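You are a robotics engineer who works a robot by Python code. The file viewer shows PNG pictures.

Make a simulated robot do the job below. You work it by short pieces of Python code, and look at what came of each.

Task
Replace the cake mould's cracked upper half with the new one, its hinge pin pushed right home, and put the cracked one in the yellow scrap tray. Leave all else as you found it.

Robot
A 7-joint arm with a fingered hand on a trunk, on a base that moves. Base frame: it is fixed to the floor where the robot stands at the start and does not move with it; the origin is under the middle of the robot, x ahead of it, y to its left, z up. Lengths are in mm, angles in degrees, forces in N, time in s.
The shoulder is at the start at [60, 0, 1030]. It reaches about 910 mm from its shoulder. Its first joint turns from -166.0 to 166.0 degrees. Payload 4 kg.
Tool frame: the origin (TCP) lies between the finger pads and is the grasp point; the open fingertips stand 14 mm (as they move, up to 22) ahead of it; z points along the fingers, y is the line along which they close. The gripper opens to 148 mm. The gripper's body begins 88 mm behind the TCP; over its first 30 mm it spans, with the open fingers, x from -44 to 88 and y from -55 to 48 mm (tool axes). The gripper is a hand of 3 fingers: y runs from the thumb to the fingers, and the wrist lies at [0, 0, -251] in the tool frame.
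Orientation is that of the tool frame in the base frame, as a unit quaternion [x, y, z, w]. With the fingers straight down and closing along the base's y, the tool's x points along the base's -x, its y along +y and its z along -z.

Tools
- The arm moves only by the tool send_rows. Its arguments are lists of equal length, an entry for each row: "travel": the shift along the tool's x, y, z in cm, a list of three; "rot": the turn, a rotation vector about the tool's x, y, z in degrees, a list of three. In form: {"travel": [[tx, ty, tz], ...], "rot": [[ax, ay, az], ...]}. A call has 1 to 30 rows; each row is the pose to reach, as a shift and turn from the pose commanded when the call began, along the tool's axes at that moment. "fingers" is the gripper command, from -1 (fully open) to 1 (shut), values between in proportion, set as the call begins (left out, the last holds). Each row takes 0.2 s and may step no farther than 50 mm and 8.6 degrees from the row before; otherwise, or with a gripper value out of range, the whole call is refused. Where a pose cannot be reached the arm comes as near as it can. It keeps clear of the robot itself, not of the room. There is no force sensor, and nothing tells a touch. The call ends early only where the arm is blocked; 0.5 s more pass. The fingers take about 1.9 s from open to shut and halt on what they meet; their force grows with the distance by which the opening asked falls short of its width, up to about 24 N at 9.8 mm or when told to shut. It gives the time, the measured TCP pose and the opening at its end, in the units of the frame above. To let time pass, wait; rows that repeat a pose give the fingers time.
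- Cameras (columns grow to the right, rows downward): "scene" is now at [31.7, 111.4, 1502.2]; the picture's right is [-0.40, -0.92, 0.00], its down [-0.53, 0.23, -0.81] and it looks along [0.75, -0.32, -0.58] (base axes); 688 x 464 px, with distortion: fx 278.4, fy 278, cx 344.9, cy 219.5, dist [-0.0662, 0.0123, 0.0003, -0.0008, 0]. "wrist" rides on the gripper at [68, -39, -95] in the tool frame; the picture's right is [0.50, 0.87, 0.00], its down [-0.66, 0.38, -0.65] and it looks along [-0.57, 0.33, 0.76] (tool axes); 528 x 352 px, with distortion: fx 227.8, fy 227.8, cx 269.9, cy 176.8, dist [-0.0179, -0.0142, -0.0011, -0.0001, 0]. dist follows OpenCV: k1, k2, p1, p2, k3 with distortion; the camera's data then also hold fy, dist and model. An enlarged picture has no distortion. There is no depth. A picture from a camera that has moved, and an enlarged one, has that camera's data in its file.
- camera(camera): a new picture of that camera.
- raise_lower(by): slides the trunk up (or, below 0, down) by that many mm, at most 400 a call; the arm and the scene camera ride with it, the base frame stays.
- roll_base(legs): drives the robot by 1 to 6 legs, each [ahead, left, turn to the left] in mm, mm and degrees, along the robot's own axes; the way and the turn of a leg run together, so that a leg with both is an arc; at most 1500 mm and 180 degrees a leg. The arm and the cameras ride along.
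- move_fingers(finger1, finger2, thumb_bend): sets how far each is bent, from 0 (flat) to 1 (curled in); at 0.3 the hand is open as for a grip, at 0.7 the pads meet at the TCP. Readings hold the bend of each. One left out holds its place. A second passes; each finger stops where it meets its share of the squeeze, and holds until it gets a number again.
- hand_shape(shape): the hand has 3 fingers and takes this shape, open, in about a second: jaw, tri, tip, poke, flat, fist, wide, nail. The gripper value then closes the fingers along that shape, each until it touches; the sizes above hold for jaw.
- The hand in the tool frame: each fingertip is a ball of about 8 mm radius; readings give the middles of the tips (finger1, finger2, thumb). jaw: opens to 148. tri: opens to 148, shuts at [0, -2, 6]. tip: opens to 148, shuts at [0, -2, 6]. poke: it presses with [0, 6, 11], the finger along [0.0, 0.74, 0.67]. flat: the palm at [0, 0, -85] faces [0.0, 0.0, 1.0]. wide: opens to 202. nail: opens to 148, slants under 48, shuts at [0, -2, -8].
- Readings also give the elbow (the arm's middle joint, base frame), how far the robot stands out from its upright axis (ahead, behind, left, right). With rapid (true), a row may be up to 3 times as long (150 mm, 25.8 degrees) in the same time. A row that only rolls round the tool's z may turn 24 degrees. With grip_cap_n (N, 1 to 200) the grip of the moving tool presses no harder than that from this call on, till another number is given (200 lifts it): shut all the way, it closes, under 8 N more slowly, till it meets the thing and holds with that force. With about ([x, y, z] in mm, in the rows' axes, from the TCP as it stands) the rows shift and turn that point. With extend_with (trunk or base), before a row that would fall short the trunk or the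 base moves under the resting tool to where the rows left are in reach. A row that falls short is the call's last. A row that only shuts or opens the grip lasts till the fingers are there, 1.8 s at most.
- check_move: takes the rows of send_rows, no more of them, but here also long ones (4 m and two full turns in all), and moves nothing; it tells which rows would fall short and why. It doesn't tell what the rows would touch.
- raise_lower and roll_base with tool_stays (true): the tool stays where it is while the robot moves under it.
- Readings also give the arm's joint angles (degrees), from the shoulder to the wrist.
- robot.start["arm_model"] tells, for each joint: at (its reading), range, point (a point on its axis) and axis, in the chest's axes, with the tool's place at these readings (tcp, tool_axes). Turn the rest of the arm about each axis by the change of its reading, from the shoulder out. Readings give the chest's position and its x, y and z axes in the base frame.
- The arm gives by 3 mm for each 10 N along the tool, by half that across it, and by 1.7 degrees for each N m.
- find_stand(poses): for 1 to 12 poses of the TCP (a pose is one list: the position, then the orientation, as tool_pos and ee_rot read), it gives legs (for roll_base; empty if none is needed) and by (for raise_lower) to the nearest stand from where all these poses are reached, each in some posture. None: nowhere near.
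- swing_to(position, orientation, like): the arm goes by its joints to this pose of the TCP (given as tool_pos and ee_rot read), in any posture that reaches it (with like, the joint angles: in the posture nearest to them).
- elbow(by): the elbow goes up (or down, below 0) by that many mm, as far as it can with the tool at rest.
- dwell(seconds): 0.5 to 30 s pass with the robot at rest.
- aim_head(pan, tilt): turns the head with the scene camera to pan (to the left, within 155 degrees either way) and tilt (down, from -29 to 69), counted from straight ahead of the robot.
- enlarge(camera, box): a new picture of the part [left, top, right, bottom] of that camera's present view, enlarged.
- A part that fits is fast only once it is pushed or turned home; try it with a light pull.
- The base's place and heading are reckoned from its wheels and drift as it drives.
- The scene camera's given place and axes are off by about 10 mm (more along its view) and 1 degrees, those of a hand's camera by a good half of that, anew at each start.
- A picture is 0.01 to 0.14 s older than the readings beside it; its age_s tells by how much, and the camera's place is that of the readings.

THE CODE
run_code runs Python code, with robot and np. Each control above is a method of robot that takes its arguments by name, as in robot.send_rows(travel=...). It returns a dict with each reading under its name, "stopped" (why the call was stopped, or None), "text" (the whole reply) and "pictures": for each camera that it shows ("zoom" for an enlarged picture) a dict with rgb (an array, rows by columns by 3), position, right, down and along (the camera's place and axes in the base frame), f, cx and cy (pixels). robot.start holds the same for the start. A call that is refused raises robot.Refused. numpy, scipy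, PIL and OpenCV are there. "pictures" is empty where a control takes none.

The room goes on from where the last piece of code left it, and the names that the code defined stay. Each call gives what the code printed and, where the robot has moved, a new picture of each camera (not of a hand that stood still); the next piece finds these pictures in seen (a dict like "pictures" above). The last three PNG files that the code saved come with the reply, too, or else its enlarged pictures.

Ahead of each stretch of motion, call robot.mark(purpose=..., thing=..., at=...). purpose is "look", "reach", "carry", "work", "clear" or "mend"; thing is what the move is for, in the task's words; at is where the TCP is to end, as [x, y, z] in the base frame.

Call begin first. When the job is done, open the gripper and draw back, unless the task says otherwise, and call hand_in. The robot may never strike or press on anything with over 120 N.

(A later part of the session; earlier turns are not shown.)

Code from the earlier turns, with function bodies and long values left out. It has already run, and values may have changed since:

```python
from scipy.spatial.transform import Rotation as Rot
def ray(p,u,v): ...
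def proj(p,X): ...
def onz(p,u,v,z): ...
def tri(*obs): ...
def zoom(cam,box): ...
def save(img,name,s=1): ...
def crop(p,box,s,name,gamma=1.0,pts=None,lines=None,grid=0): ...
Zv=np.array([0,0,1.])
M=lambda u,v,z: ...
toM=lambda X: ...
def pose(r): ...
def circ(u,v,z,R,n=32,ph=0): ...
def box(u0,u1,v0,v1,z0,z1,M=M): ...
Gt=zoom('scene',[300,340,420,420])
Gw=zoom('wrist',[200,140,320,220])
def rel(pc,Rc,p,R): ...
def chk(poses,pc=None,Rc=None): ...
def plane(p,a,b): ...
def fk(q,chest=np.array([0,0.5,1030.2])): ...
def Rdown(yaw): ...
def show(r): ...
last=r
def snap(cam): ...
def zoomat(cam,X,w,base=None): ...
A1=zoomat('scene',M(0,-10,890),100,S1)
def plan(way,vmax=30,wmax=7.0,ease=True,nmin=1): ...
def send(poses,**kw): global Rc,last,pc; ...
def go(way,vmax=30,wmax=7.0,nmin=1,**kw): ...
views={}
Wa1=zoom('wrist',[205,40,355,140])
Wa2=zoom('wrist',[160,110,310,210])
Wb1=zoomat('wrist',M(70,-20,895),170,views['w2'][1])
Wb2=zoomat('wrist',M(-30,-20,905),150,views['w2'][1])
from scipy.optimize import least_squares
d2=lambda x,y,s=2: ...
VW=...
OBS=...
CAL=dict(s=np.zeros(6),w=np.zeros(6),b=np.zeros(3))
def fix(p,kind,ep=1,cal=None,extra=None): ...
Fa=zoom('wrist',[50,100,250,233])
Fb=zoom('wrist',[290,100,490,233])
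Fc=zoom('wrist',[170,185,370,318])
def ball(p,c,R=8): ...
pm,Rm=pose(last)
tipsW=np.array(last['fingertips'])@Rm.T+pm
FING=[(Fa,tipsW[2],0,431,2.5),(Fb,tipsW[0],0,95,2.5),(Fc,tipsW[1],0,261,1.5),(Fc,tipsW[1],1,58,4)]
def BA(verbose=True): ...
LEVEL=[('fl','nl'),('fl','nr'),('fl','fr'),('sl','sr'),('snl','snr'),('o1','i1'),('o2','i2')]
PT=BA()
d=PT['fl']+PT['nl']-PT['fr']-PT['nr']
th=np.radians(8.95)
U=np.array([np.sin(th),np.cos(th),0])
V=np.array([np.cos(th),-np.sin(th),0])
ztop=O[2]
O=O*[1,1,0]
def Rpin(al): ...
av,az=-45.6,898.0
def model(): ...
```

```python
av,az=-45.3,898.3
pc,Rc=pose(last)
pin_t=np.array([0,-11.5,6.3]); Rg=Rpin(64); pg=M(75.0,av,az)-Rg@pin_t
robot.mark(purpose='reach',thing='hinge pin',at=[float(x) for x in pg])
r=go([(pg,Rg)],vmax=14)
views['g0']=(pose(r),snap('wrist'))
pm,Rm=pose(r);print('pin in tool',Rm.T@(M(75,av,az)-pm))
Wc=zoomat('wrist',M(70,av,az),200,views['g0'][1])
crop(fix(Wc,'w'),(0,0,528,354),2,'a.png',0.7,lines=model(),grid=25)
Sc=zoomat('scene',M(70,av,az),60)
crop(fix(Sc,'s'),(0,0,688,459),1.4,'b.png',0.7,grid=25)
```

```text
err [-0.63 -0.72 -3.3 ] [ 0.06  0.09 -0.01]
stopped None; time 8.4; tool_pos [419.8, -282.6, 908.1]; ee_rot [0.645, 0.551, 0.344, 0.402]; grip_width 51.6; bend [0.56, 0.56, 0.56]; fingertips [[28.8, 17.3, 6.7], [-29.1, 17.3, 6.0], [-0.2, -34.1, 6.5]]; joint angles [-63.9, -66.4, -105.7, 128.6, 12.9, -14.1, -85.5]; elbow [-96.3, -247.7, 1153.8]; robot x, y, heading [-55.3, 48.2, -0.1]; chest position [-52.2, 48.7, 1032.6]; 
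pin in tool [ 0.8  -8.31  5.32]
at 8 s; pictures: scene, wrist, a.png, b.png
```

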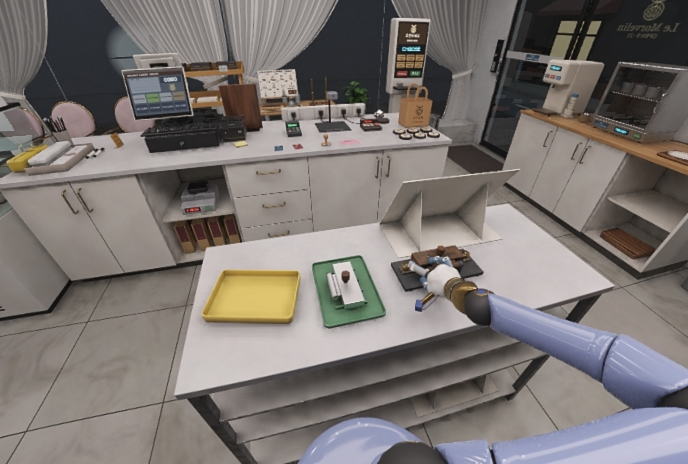

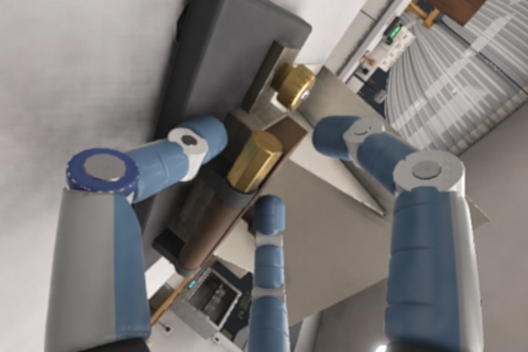

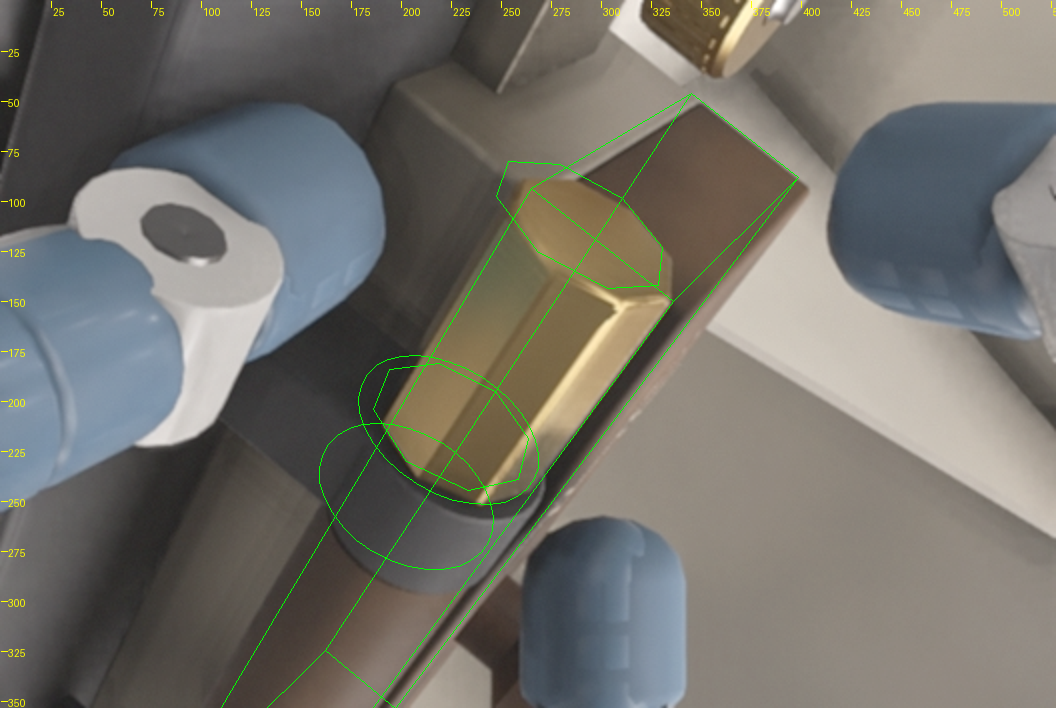

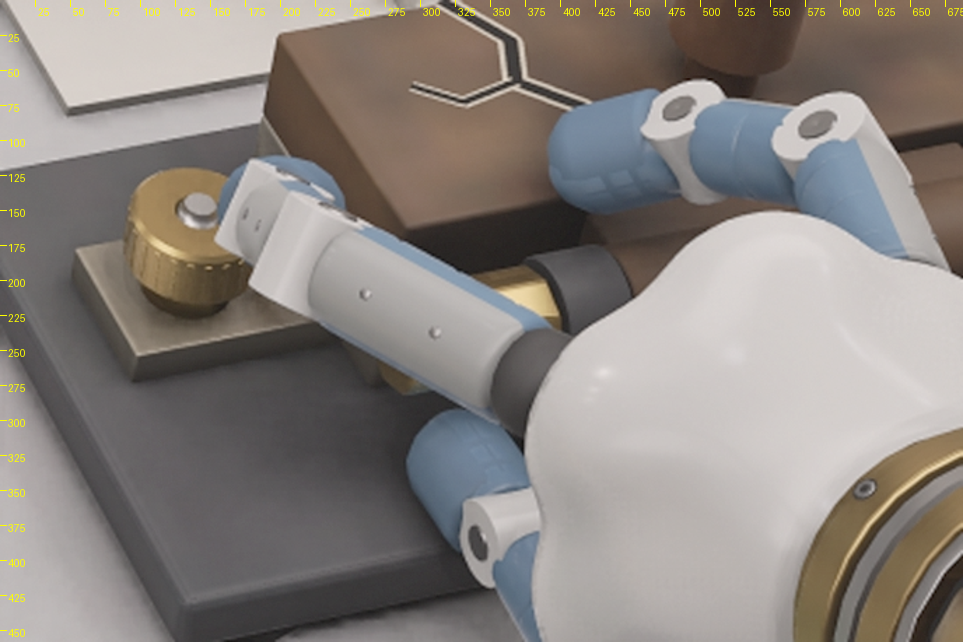

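```python
def locate(obs,pm,Rm,sp=2.0,sr=0.15):
    """obs: (picture, 3D point, pixel). Returns the tool pose that the wrist pictures imply."""
    def cam(p,x):
        q=fix(p,'w');Rx=Rot.from_rotvec(np.radians(x[3:])).as_matrix()
        q=dict(q);q.update(position=pm+x[:3]+Rx@(q['position']-pm),right=Rx@q['right'],down=Rx@q['down'],along=Rx@q['along']);return q
    def res(x):
        return np.r_[np.concatenate([proj(cam(p,x),X)[0]-np.array(uv) for p,X,uv in obs]),x[:3]/sp,x[3:]/sr]
    s=least_squares(res,np.zeros(6),loss='soft_l1');print('corr',s.x,'res',np.round(s.fun[:-6],1),'sd',np.sqrt(np.diag(np.linalg.inv(s.jac.T@s.jac))))
    return pm+s.x[:3],Rot.from_rotvec(np.radians(s.x[3:])).as_matrix()@Rm,(lambda p:cam(p,s.x))
Wc2=zoomat('wrist',M(-50,av,az),120,views['g0'][1])
pt,Rt,cf=locate([(Wc,PT['fl'],d2(807,187)),(Wc,PT['flb'],d2(702,103)),(Wc,PT['o1'],d2(617,309)),(Wc,PT['o2'],d2(667,299)),(Wc,PT['i1'],d2(480,503))],pm,Rm)
print('pin in tool',Rt.T@(M(75,av,az)-pt))
def model(): return [circ(u,av,az,10.6) for u in (57.5,44.5,-44.5,-57.5)]+[circ(u,av,az,9.4,8,ph=0.03) for u in (58,88)]+box(-78,78,-27.8,27.8,887.8,908.6)
crop(cf(Wc),(0,0,528,354),2,'a.png',0.7,lines=model(),grid=25)
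crop(cf(Wc2),(0,0,528,354),2,'b.png',0.7,lines=model(),grid=25)
```

```text
corr [ 1.01  0.04 -2.03  0.02  0.01 -0.1 ] res [-0.1  0.9 -0.6 -0.2  1.  -1.9 -0.2  0.8 -0.3 -0.1] sd [0.63 0.56 0.14 0.15 0.12 0.17]
pin in tool [ 0.6  -6.92  3.54]
at 8 s; pictures: a.png, b.png
```

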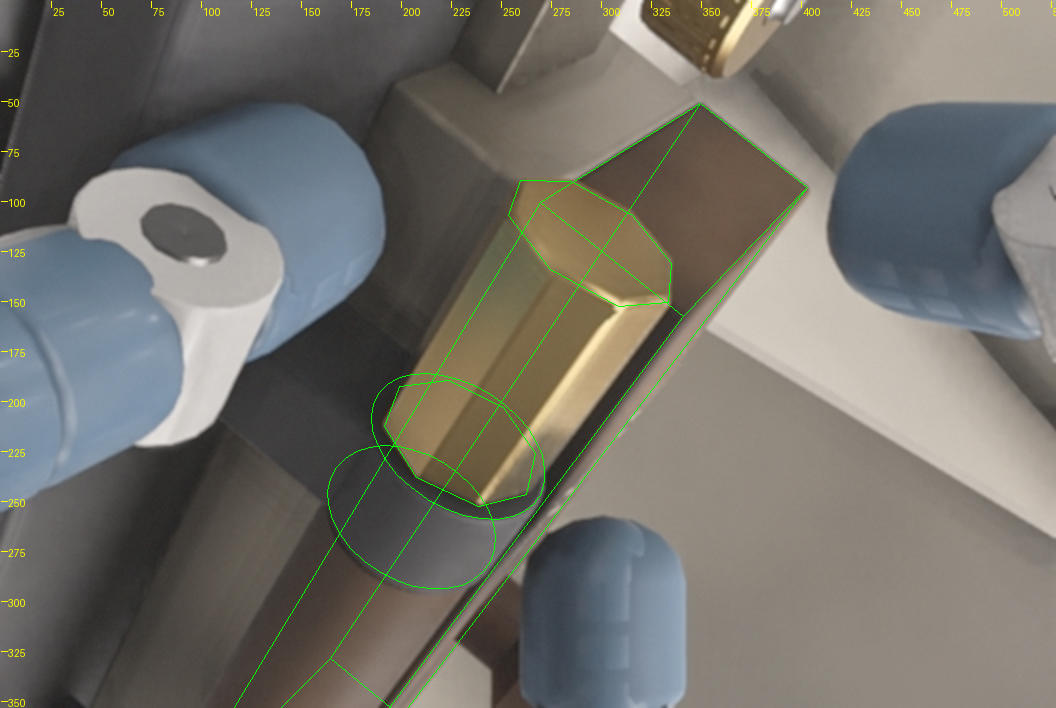

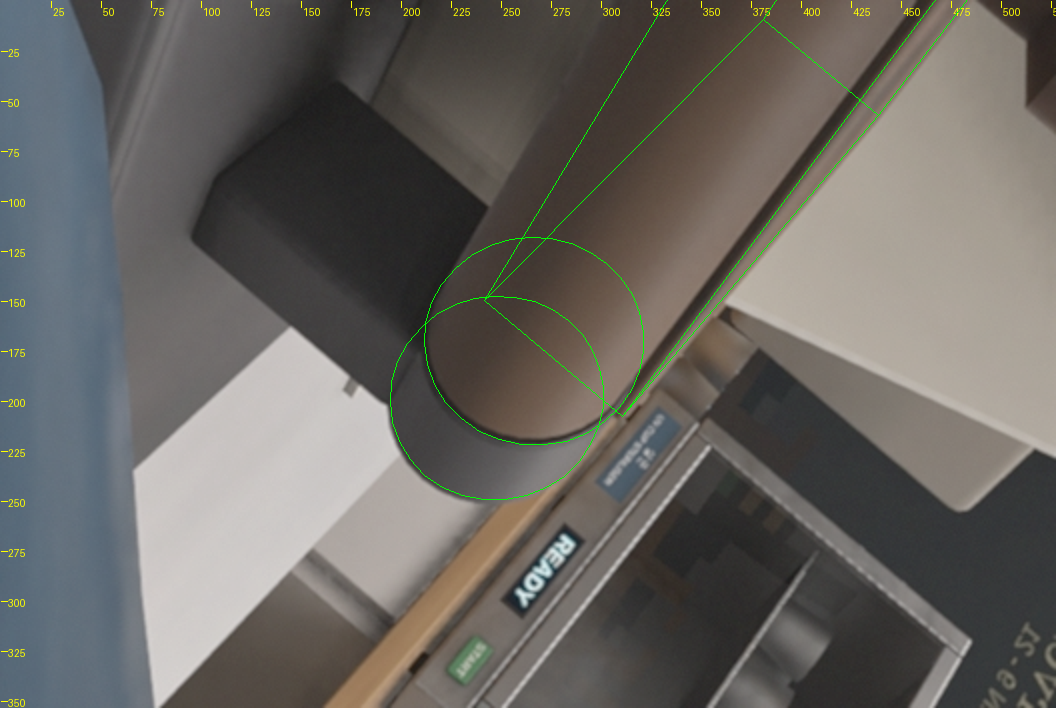

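```python
dt=Rt.T@(M(75,av,az)-pt)-pin_t; print(dt)
r=go([(pc+Rc@dt,Rc)],nmin=1)
pm,Rm=pose(r); views['g1']=(pose(r),snap('wrist'))
Wd=zoom('wrist',[160,95,360,228])
crop(fix(Wd,'w'),(0,0,528,354),2,'a.png',0.7,grid=25)
print(proj(fix(Wd,'w'),[PT[k] for k in ('fl','flb','o1','o2','i1')])*2+1)
```

```text
[ 0.6   4.58 -2.76]
err [-0.85 -1.19 -2.13] [0.12 0.01 0.04]
stopped None; time 8.8; tool_pos [419.2, -282.4, 914.6]; ee_rot [0.645, 0.551, 0.345, 0.402]; grip_width 51.3; bend [0.56, 0.56, 0.56]; fingertips [[28.8, 17.3, 6.7], [-29.1, 17.3, 6.0], [-0.2, -34.1, 6.5]]; joint angles [-63.6, -65.3, -105.1, 128.6, 13.5, -13.7, -85.0]; elbow [-99.7, -243.1, 1160.5]; robot x, y, heading [-55.3, 48.2, -0.1]; chest position [-52.3, 48.9, 1032.6]; 
[[739.29 163.56]
 [633.76  78.08]
 [528.58 256.84]
 [578.5  254.64]
 [398.27 461.15]]
at 9 s; pictures: scene, wrist, a.png
```

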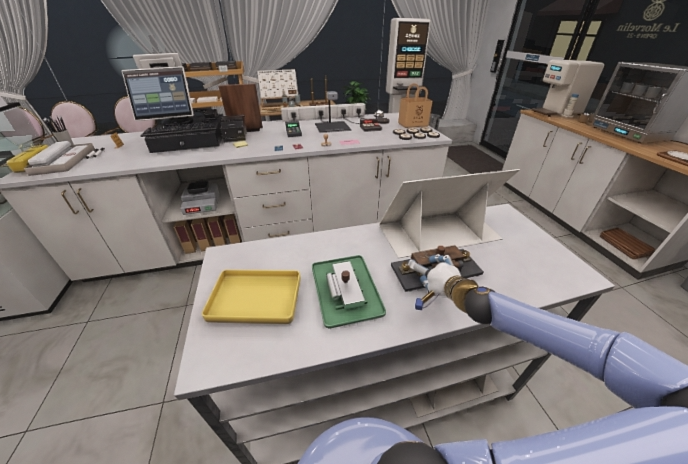

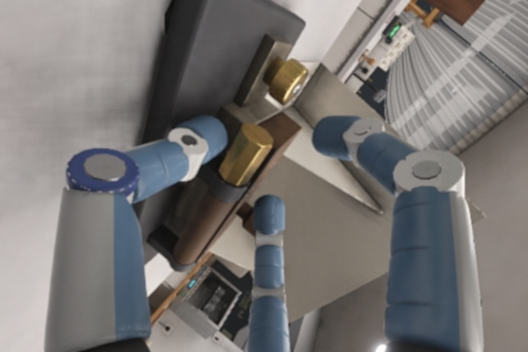

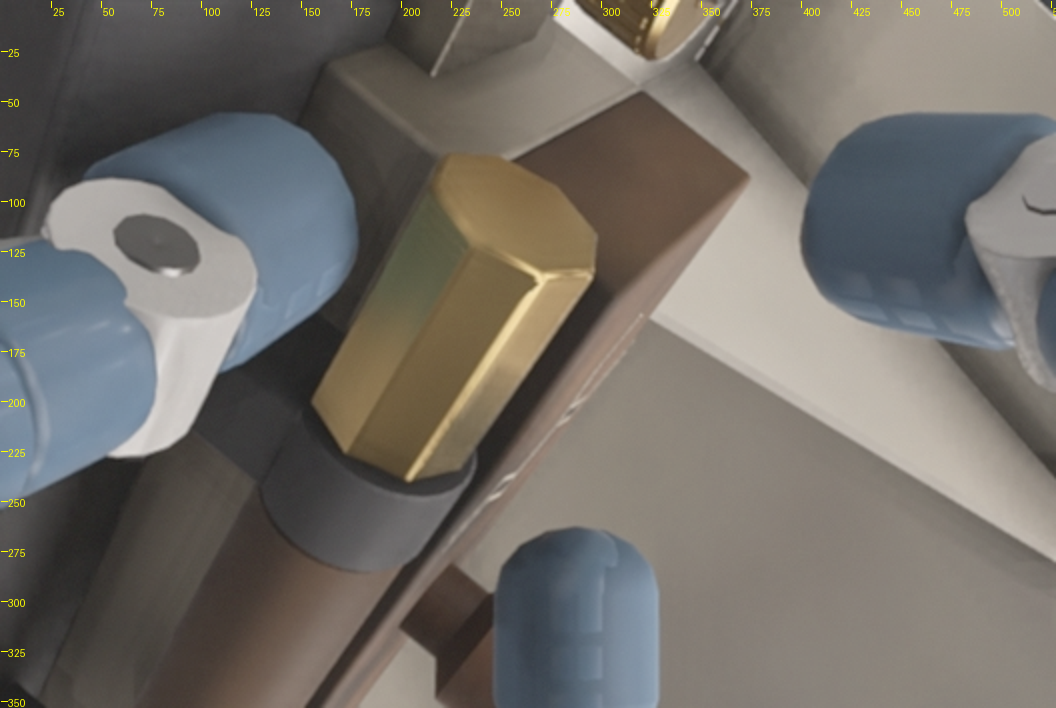

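```python
pt,Rt,cf=locate([(Wd,PT['fl'],d2(750,177)),(Wd,PT['flb'],d2(642,91)),(Wd,PT['o1'],d2(540,279)),(Wd,PT['o2'],d2(590,273)),(Wd,PT['i1'],d2(409,480))],pm,Rm)
now=Rt.T@(M(75,av,az)-pt);print('pin in tool',now, 'axis in tool',Rt.T@U)
if np.abs(now-pin_t).max()<1.3:
    r=robot.move_fingers(finger1=0.69,finger2=0.69,thumb_bend=0.7); last=r; show(r)
    pm,Rm=pose(r)
    We=zoom('wrist',[160,95,360,228]);crop(fix(We,'w'),(0,0,528,354),2,'a.png',0.7,grid=25)
    Se=zoomat('scene',M(70,av,az),60);crop(Se,(0,0,688,459),1.4,'b.png',0.7,grid=25)
```

```text
corr [ 0.79  0.41 -2.18  0.03  0.07 -0.02] res [-1.1 -0.3  0.  -0.1  0.4 -0.6  0.2  0.9 -0.2  0. ] sd [0.63 0.55 0.16 0.15 0.13 0.13]
pin in tool [  0.14 -12.23   7.15] axis in tool [ 1. -0.  0.]
stopped None; time 10.1; tool_pos [417.5, -283.2, 912.6]; ee_rot [0.647, 0.551, 0.344, 0.4]; grip_width 17.3; bend [0.68, 0.7, 0.68]; fingertips [[9.0, 5.1, 6.4], [-6.0, 4.4, 5.8], [0.0, -24.6, 13.0]]; joint angles [-63.6, -65.4, -105.2, 128.7, 13.4, -13.7, -85.0]; elbow [-97.9, -247.2, 1164.0]; robot x, y, heading [-55.3, 48.2, -0.1]; chest position [-52.0, 48.5, 1032.5];
at 10 s; pictures: scene, wrist, a.png, b.png
```

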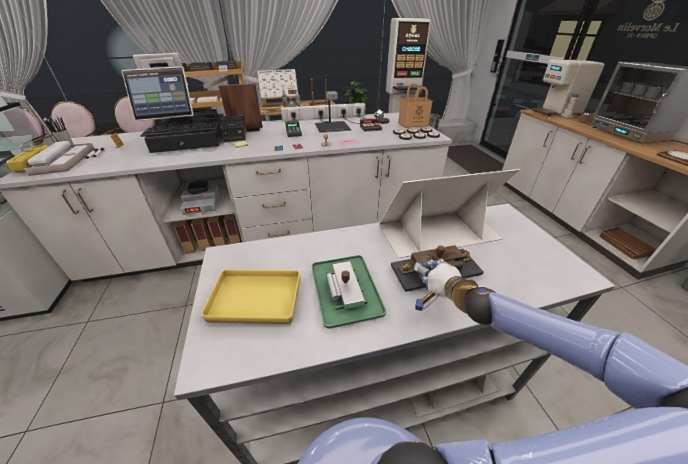

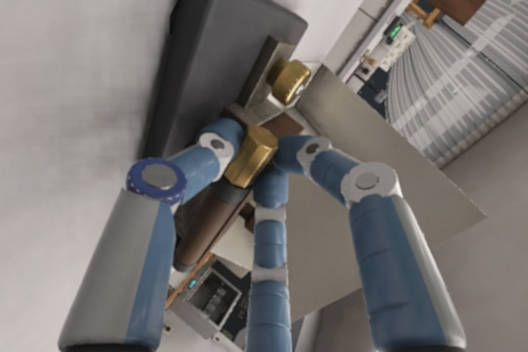

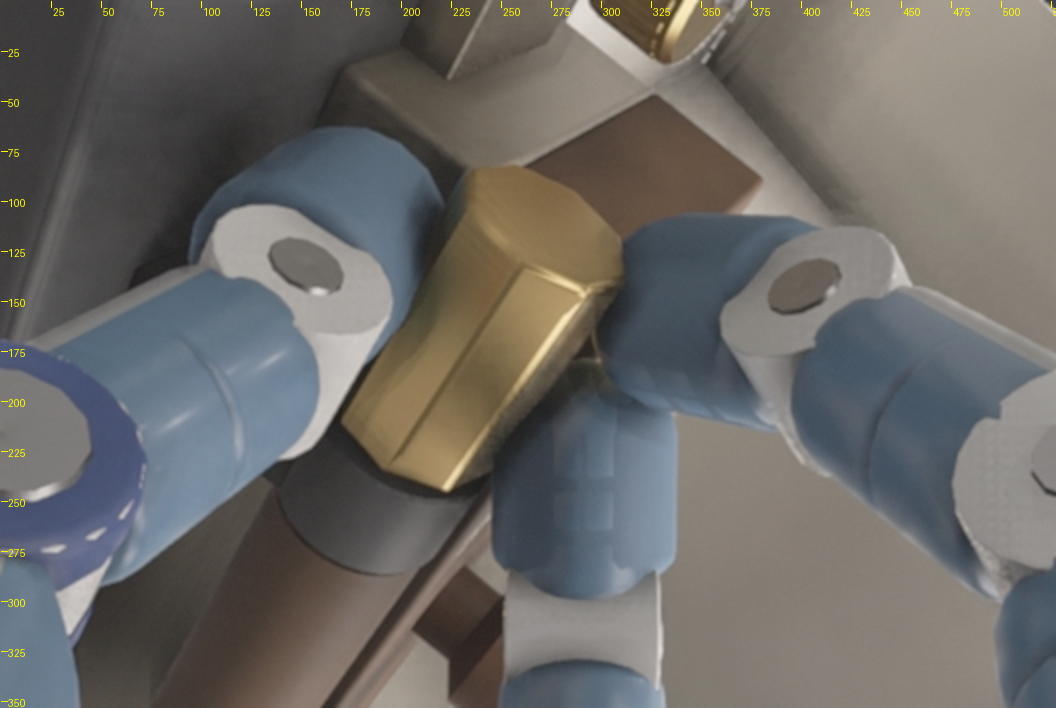

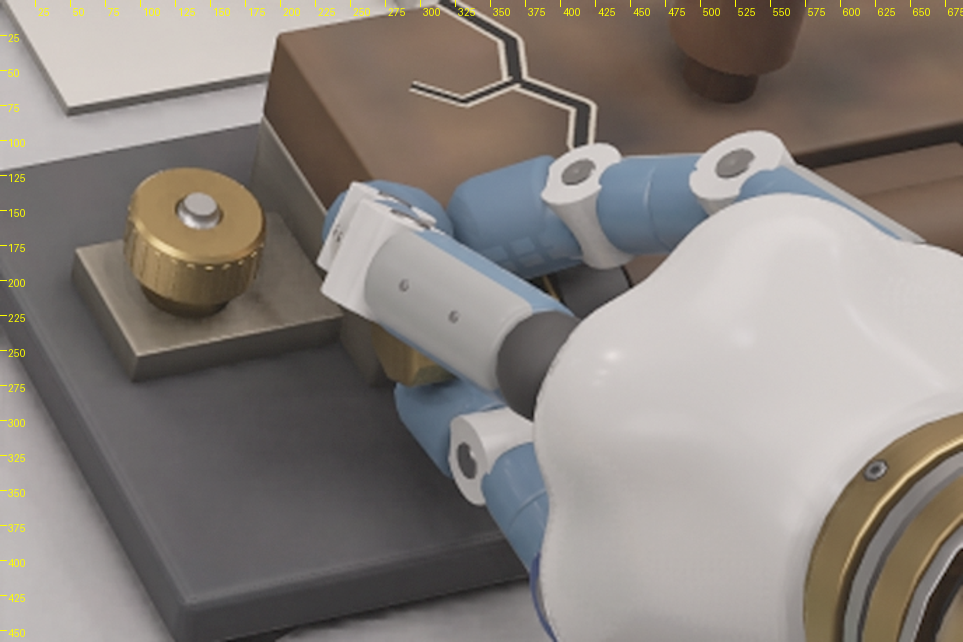

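```python
We2=zoom('wrist',[150,10,350,143])
crop(fix(We2,'w'),(0,0,528,354),2,'b.png',0.7,grid=25)
pt2,Rt2,cf2=locate([(We,PT['fl'],d2(762,180)),(We,PT['flb'],d2(655,94))],pm,Rm,sp=2.0)
print('pin in tool',Rt2.T@(M(75,av,az)-pt2), Rt2.T@U)
crop(cf2(We),(0,0,528,354),2,'a.png',0.7,lines=model(),grid=25)
print(last['text'])
```

```text
corr [-0.02 -0.41 -3.6   0.    0.01 -0.  ] res [-0.4 -0.1  0.2  0. ] sd [1.58 0.92 0.37 0.15 0.15 0.15]
pin in tool [ 2.13 -8.15  7.68] [ 1. -0.  0.]
time: 10.1
tool_pos: [417.5, -283.2, 912.6]
ee_rot: [0.647, 0.551, 0.344, 0.4]
grip_width: 17.3
shape: fingers
bend: [0.68, 0.7, 0.68]
fingertips: [[9.0, 5.1, 6.4], [-6.0, 4.4, 5.8], [0.0, -24.6, 13.0]]
joint angles: [-63.6, -65.4, -105.2, 128.7, 13.4, -13.7, -85.0]
elbow: [-97.9, -247.2, 1164.0]
trunk travel left (down, up): [-465.0, 125.0]
robot x, y, heading: [-55.3, 48.2, -0.1]
stands out: [492.0, 331.0, 308.0, 378.0]
chest position: [-52.0, 48.5, 1032.5]
chest axes: [[1.0, 0.0022, -0.0002], [-0.0022, 1.0, 0.0003], [0.0002, -0.0003, 1.0]]
head pan, tilt: [-23.3, 35.5]
at 10 s; pictures: b.png, a.png
```

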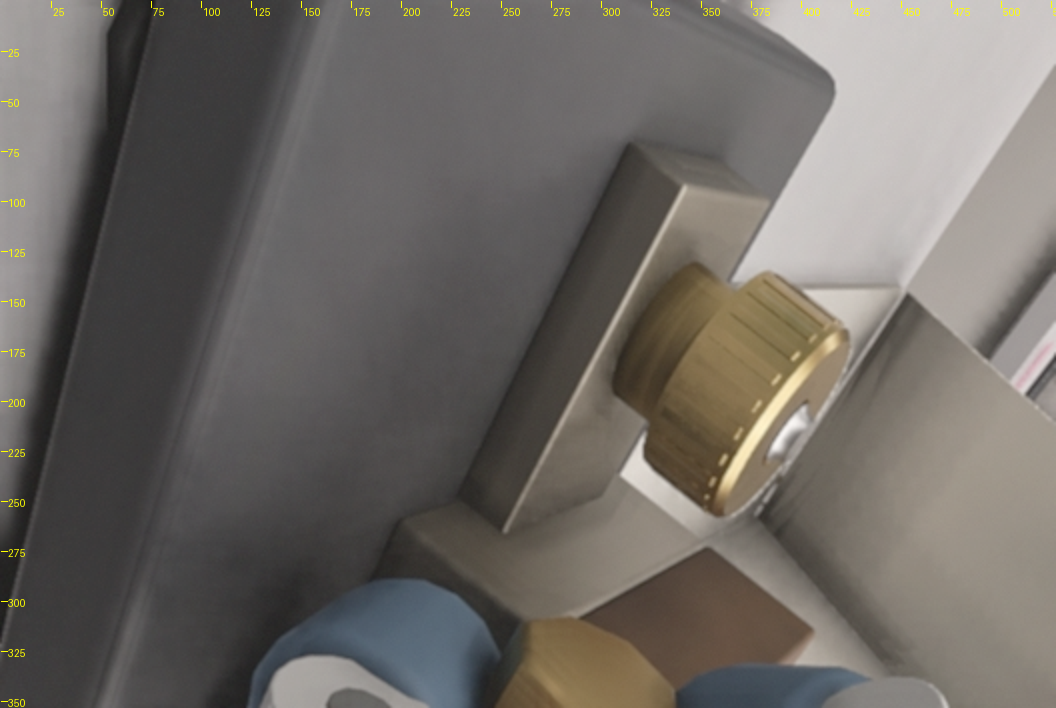

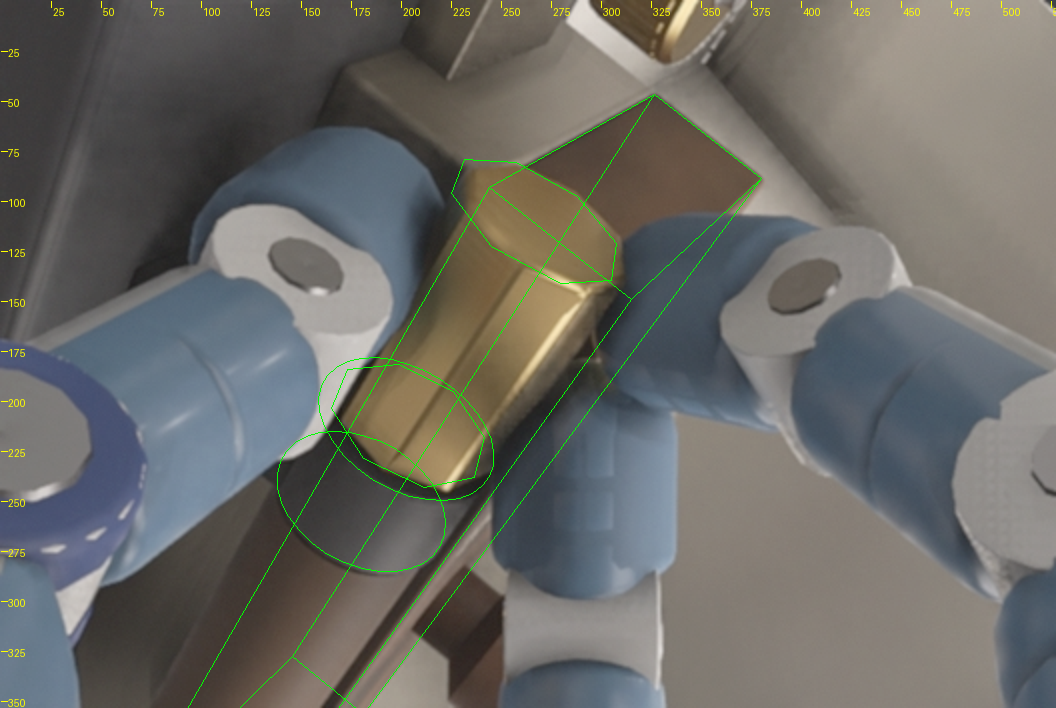

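```python
pt2,Rt2,cf2=locate([(We,PT['fl'],d2(762,180)),(We,PT['flb'],d2(655,94)),(We2,PT['fl'],d2(814,632)),(We,M(58,av,az)+9.3*(np.cos(np.radians(115))*V+np.sin(np.radians(115))*Zv),d2(446,490))],pm,Rm,sp=2.0)
now2=Rt2.T@(M(75,av,az)-pt2);print('pin in tool',now2)
pc_grasp,Rc_grasp=pc.copy(),Rc.copy()
robot.mark(purpose='work',thing='hinge pin',at=[float(x) for x in pc+145*U])
p1=pc-2.6*Rc[:,1]
r=send([(p1,Rc)]+[(p1+s*U,Rc) for s in (2,5,9,14,20,25)])
pm,Rm=pose(r)
Wf=zoom('wrist',[130,95,360,248]);crop(fix(Wf,'w'),(0,0,528,354),2,'a.png',0.7,grid=25)
Sf=zoomat('scene',M(50,av,az),100);crop(fix(Sf,'s'),(0,0,688,459),1.4,'b.png',0.7,grid=25,lines=box(-78,78,-27.8,27.8,887.8,908.6))
```

```text
corr [ 1.42 -1.16 -3.6  -0.    0.13 -0.02] res [-0.3  0.1 -0.1 -0.2 -0.6 -0.2  0.8  0.2] sd [0.68 0.58 0.22 0.15 0.16 0.15]
pin in tool [ 2.64 -8.83  6.32]
err [-3.32 -2.37 -2.49] [-0.02  0.28 -0.17]
stopped None; time 11.9; tool_pos [419.5, -258.7, 911.9]; ee_rot [0.646, 0.551, 0.342, 0.402]; grip_width 16.4; bend [0.69, 0.69, 0.68]; fingertips [[7.6, 6.0, 5.7], [-6.8, 4.6, 6.2], [1.0, -23.9, 12.9]]; joint angles [-64.2, -65.4, -104.4, 132.5, 13.2, -18.4, -84.0]; elbow [-95.6, -248.0, 1165.5]; robot x, y, heading [-55.3, 48.2, -0.1]; chest position [-51.9, 48.2, 1032.5];
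at 12 s; pictures: scene, wrist, a.png, b.png
```

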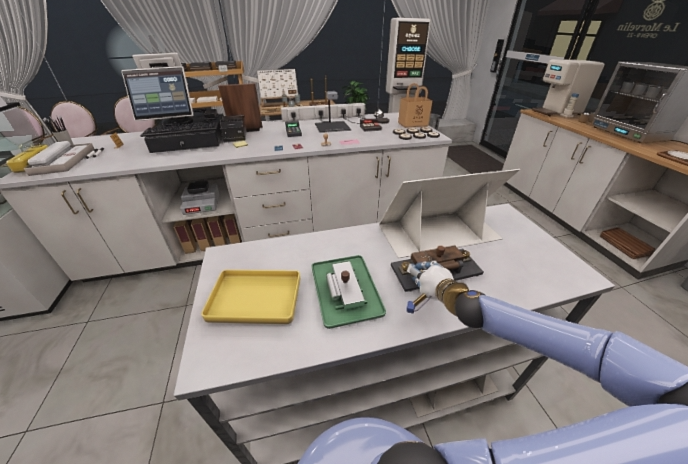

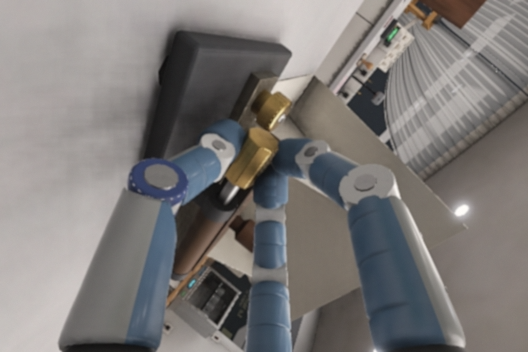

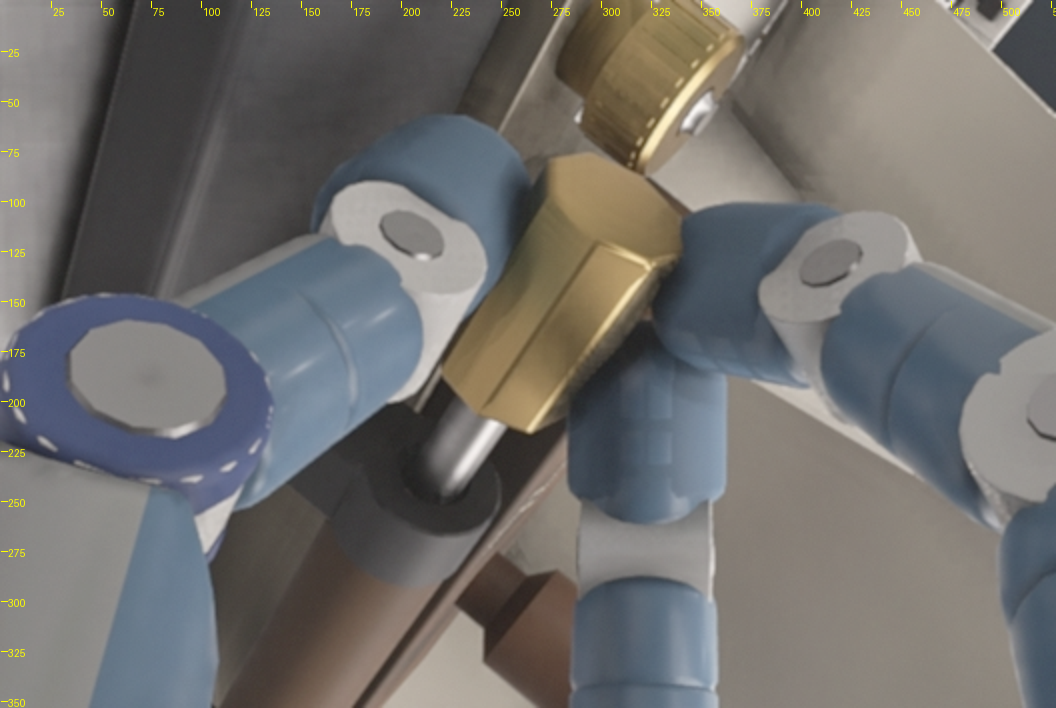

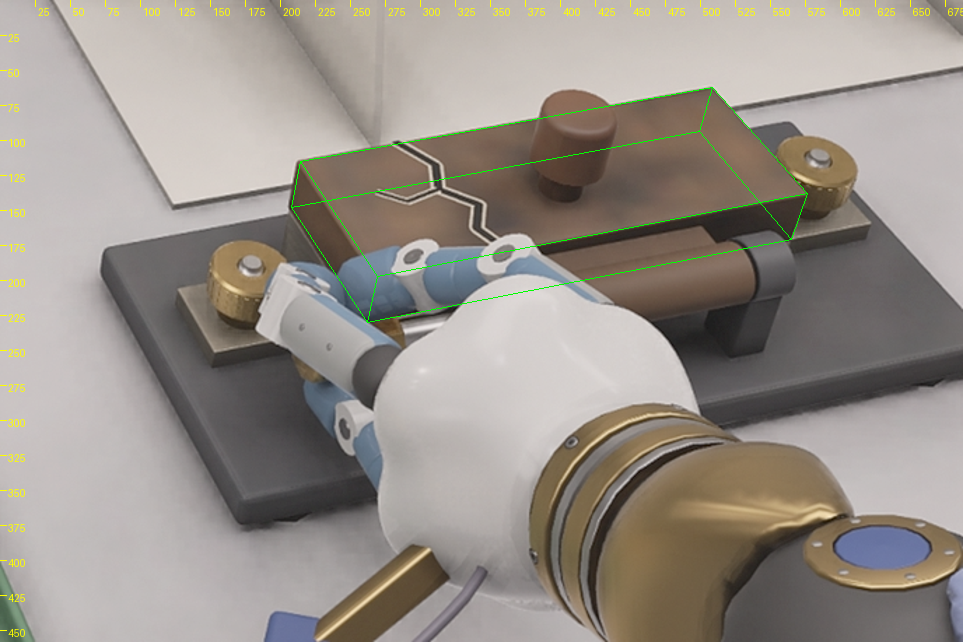

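```python
r=send([(p1+s*U,Rc) for s in (32,44,58,73,88,102,114,124,133,140)])
pm,Rm=pose(r); views['out']=(pose(r),snap('wrist'))
Wg=zoom('wrist',[130,105,320,290]);crop(fix(Wg,'w'),(0,0,528,354),2,'a.png',0.7,grid=25)
Wg2=zoom('wrist',[140,215,240,282]);crop(fix(Wg2,'w'),(0,0,528,354),2,'c.png',0.7,grid=25)
Sg=zoomat('scene',M(110,av,az),100);crop(fix(Sg,'s'),(0,0,688,459),1.4,'b.png',0.7,grid=25,lines=box(-78,78,-27.8,27.8,887.8,908.6))
```

```text
err [-1.61 -0.67  0.11] [0.24 0.12 0.01]
stopped None; time 14.4; tool_pos [439.1, -143.4, 914.5]; ee_rot [0.646, 0.551, 0.345, 0.401]; grip_width 16.4; bend [0.69, 0.69, 0.69]; fingertips [[7.1, 8.1, 6.1], [-8.6, 6.0, 5.6], [0.3, -21.6, 12.1]]; joint angles [-75.1, -65.6, -100.6, 146.1, 16.9, -41.8, -79.4]; elbow [-38.3, -259.6, 1164.8]; robot x, y, heading [-55.3, 48.2, -0.1]; chest position [-53.3, 50.2, 1030.0];
at 14 s; pictures: scene, wrist, a.png, c.png, b.png
```

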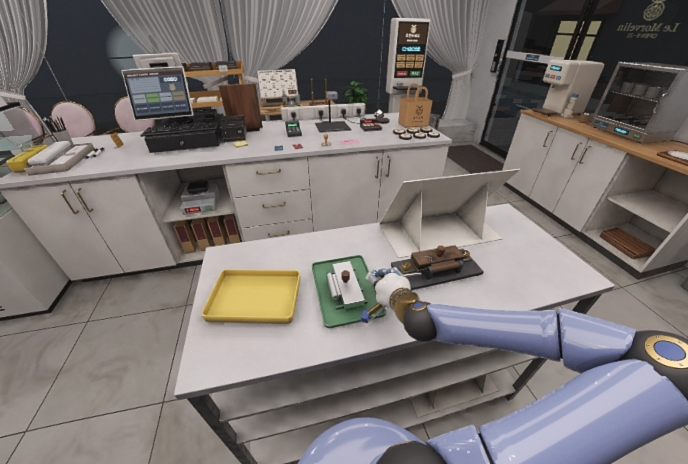

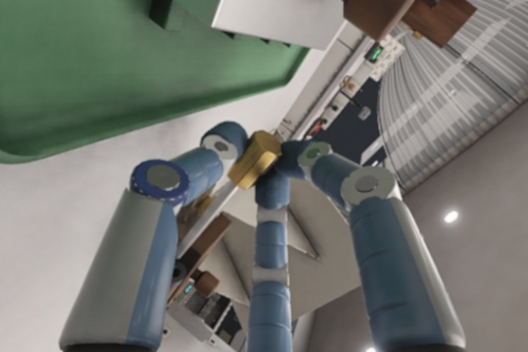

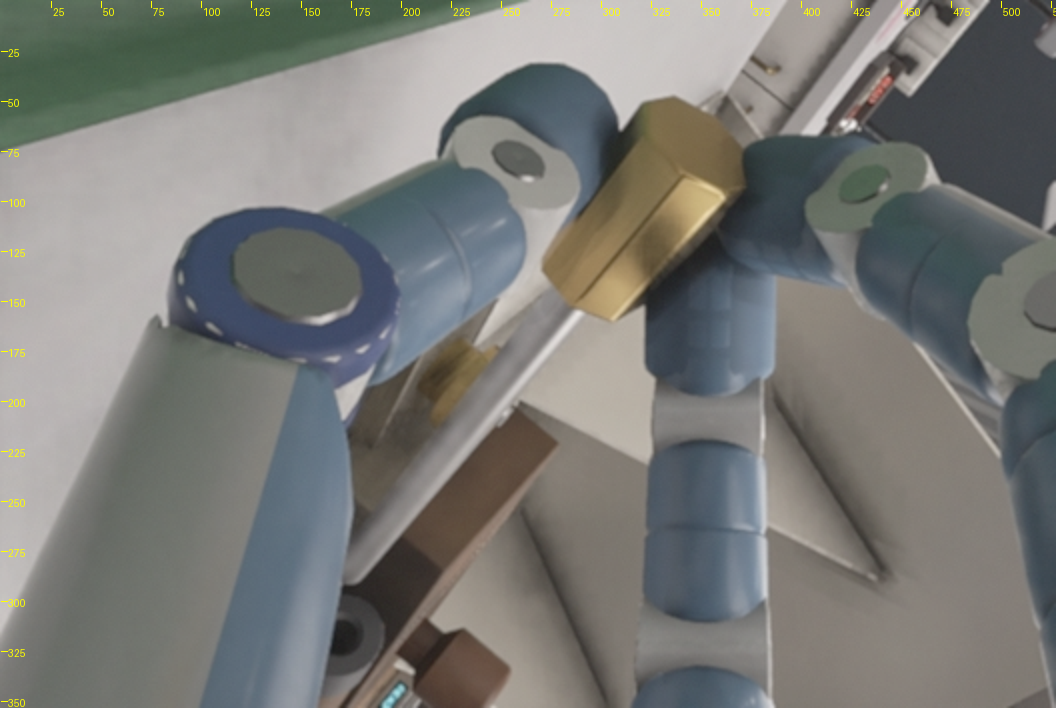

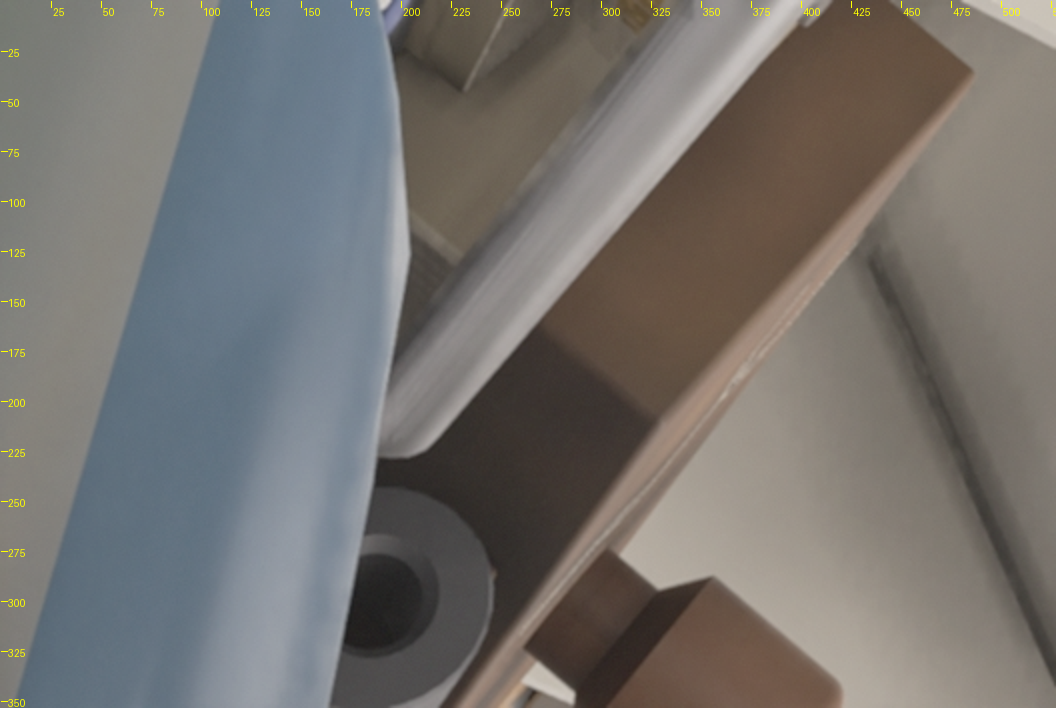

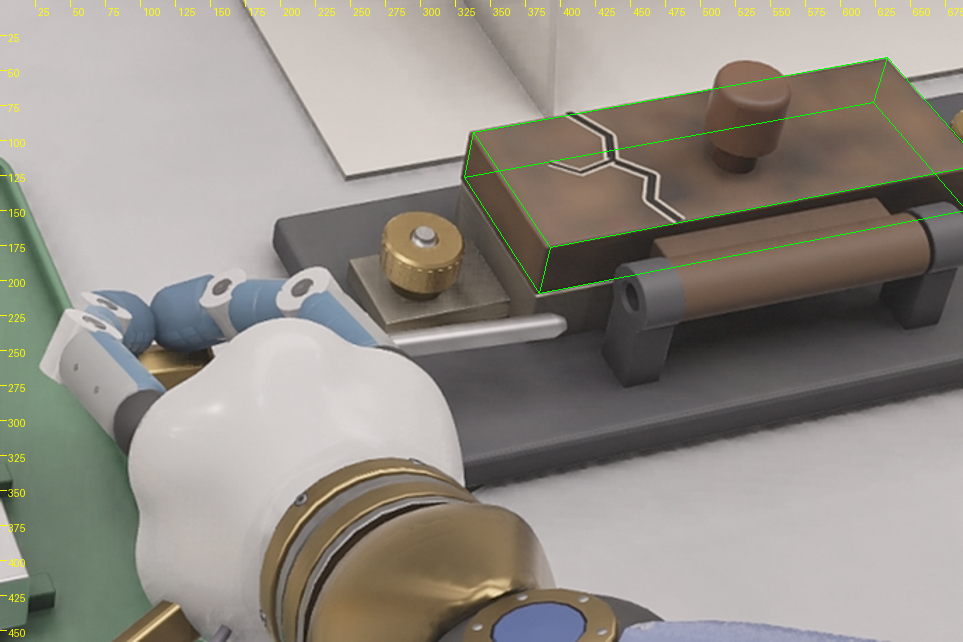

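```python
pt3,Rt3,cf3=locate([(Wg2,PT['fl'],d2(975,72)),(Wg2,PT['nl'],d2(657,420)),(Wg2,M(78.2,-27.8,887.8),d2(542,328)),(Wg2,M(57.5,av,az),d2(377,597)),(Wg,PT['fl'],d2(557,443))],pm,Rm)
def linefit(c1,a1,b1,c2,a2,b2):
    n1,o1=plane(c1,a1,b1);n2,o2=plane(c2,a2,b2);d=np.cross(n1,n2);d/=np.linalg.norm(d)
    X=np.linalg.solve(np.array([n1,n2,d]),[n1@o1,n2@o2,d@M(150,av,az)]);return X,d*np.sign(d@U)
def closest(X,d,p,uv):
    o,e=ray(p,*uv);t=np.linalg.lstsq(np.stack([d,-e],1),o-X,rcond=None)[0];return X+t[0]*d
X,d=linefit(cf3(Wg),d2(565,298),d2(358,563),fix(Sg,'s'),d2(400,340,1.4),d2(556,325,1.4))
tip=closest(X,d,fix(Sg,'s'),d2(567,324,1.4)); hd=closest(X,d,cf3(Wg),d2(682,146))
print('tip',toM(tip),'head end',toM(hd),'len',np.linalg.norm(tip-hd),'dir in tool',Rt3.T@d,'head end in tool',Rt3.T@(hd-pt3),'tip in tool',Rt3.T@(tip-pt3))
def pinlines(hd,d,roll=0,L=153):
    a=np.cross(d,Zv);a/=np.linalg.norm(a);b=np.cross(a,d)
    ring=lambda s,R,n,ph=0:np.array([hd-s*d+R*(np.cos(t+ph)*a+np.sin(t+ph)*b) for t in np.linspace(0,2*np.pi,n+1)])
    return [ring(0,9.4,8,roll),ring(30,9.4,8,roll),ring(L-5,3.6,16),ring(L,1.8,12),ring(80,3.6,16),np.array([hd,hd-L*d])]
crop(cf3(Wg),(0,0,528,354),2,'a.png',0.7,grid=25,lines=pinlines(hd,d,-0.25,np.linalg.norm(tip-hd))+[circ(57.5,av,az,r_) for r_ in (10.5,4,5.7)])
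```

```text
corr [ 1.57 -0.36 -1.79  0.03 -0.1  -0.  ] res [ -0.3   0.7   0.8   3.8 -28.  -22.5   0.3  -0.9   1.5   0.8] sd [0.52 0.92 0.44 0.15 0.16 0.15]
tip [ 78.21 -45.45 892.01] head end [221.67 -37.04 902.17] len 144.06124257318982 dir in tool [1.   0.08 0.02] head end in tool [ 7.03 -4.93 13.97] tip in tool [-136.47  -17.17   10.56]
at 14 s; pictures: a.png
```

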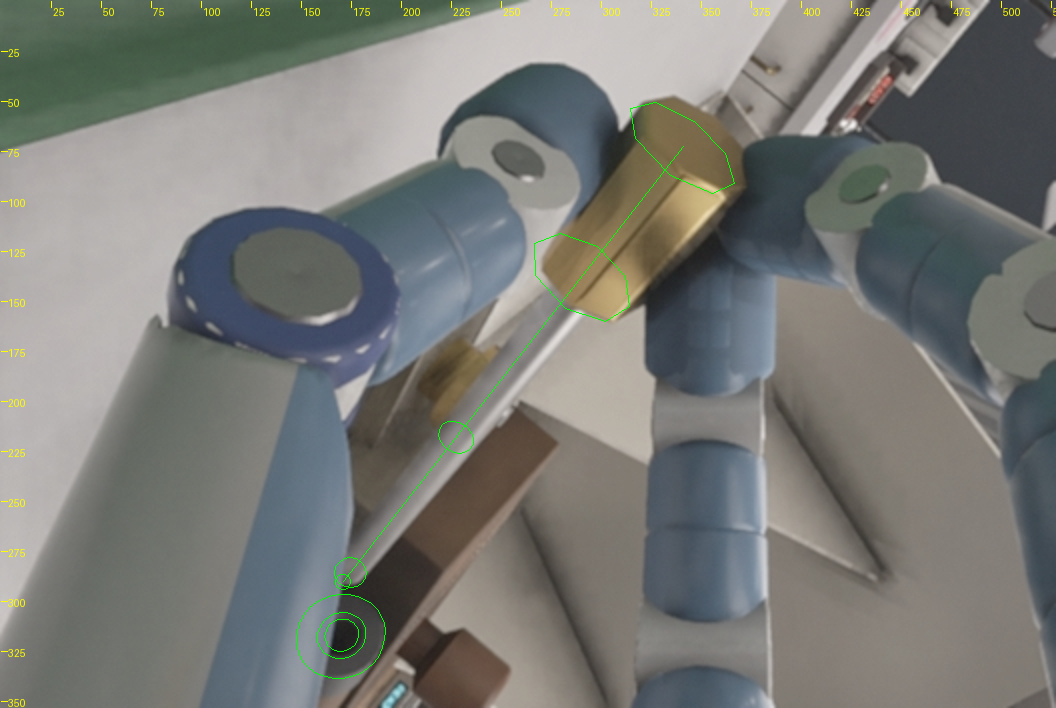

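```python
n,o=plane(fix(Gw,'w',0),(2,32),(526,344))
for uv in [(2,319),(686,136)]:
    o2,d_=ray(fix(Gt,'s',0),*uv);X=o2+d_*((o-o2)@n)/(d_@n);print('edge',toM(X))
print('plate corner',toM(tri((fix(Wa2,'w'),*d2(76,584)),(fix(A1,'s'),648,304))[0]))
pin_h=np.array([0,-7.5,8.0])
def pinpose(u,v,z,al): R=Rpin(al); return (M(u,v,z)-R@pin_h,R)
way=[pinpose(205,-88,905,35),pinpose(165,-128,888,0),pinpose(155,-135,870,-10)]
rows=plan(way,vmax=22,wmax=7);print(len(rows),chk(rows,pc,Rc)['text'])
robot.mark(purpose='carry',thing='hinge pin',at=[float(x) for x in pinpose(155,-135,857,-10)[0]])
r=send(rows)
pm,Rm=pose(r); views['lay0']=(pose(r),snap('wrist'))
Wh=zoom('wrist',[130,105,400,285]);crop(fix(Wh,'w'),(0,0,528,354),2,'a.png',0.7,grid=25,lines=model())
Sh=zoomat('scene',M(110,-110,860),110);crop(fix(Sh,'s'),(0,0,688,459),1.4,'b.png',0.7,grid=25)
```

```text
edge [ 434.92 -215.95  849.01]
edge [ 138.88 -217.37  847.18]
plate corner [-136.63  -65.63  862.08]
12 every row is in reach
fingertips at the last pose, as now bent (base frame): [[359.0, -185.0, 869.0], [355.0, -200.0, 869.0], [328.0, -187.0, 868.0]]
err [-1.45 -1.24  0.72] [0.06 0.25 0.15]
stopped None; time 17.4; tool_pos [352.1, -191.6, 877.3]; ee_rot [0.756, 0.648, -0.058, -0.068]; grip_width 15.8; bend [0.68, 0.69, 0.69]; fingertips [[8.3, 7.8, 5.3], [-8.4, 7.1, 6.9], [0.2, -20.5, 11.4]]; joint angles [-119.6, -33.3, -143.6, 102.6, -25.1, 62.3, -3.9]; elbow [129.2, -121.0, 1294.9]; robot x, y, heading [-55.3, 48.2, -0.1]; chest position [-53.3, 50.3, 1030.3];
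at 17 s; pictures: scene, wrist, a.png, b.png
```

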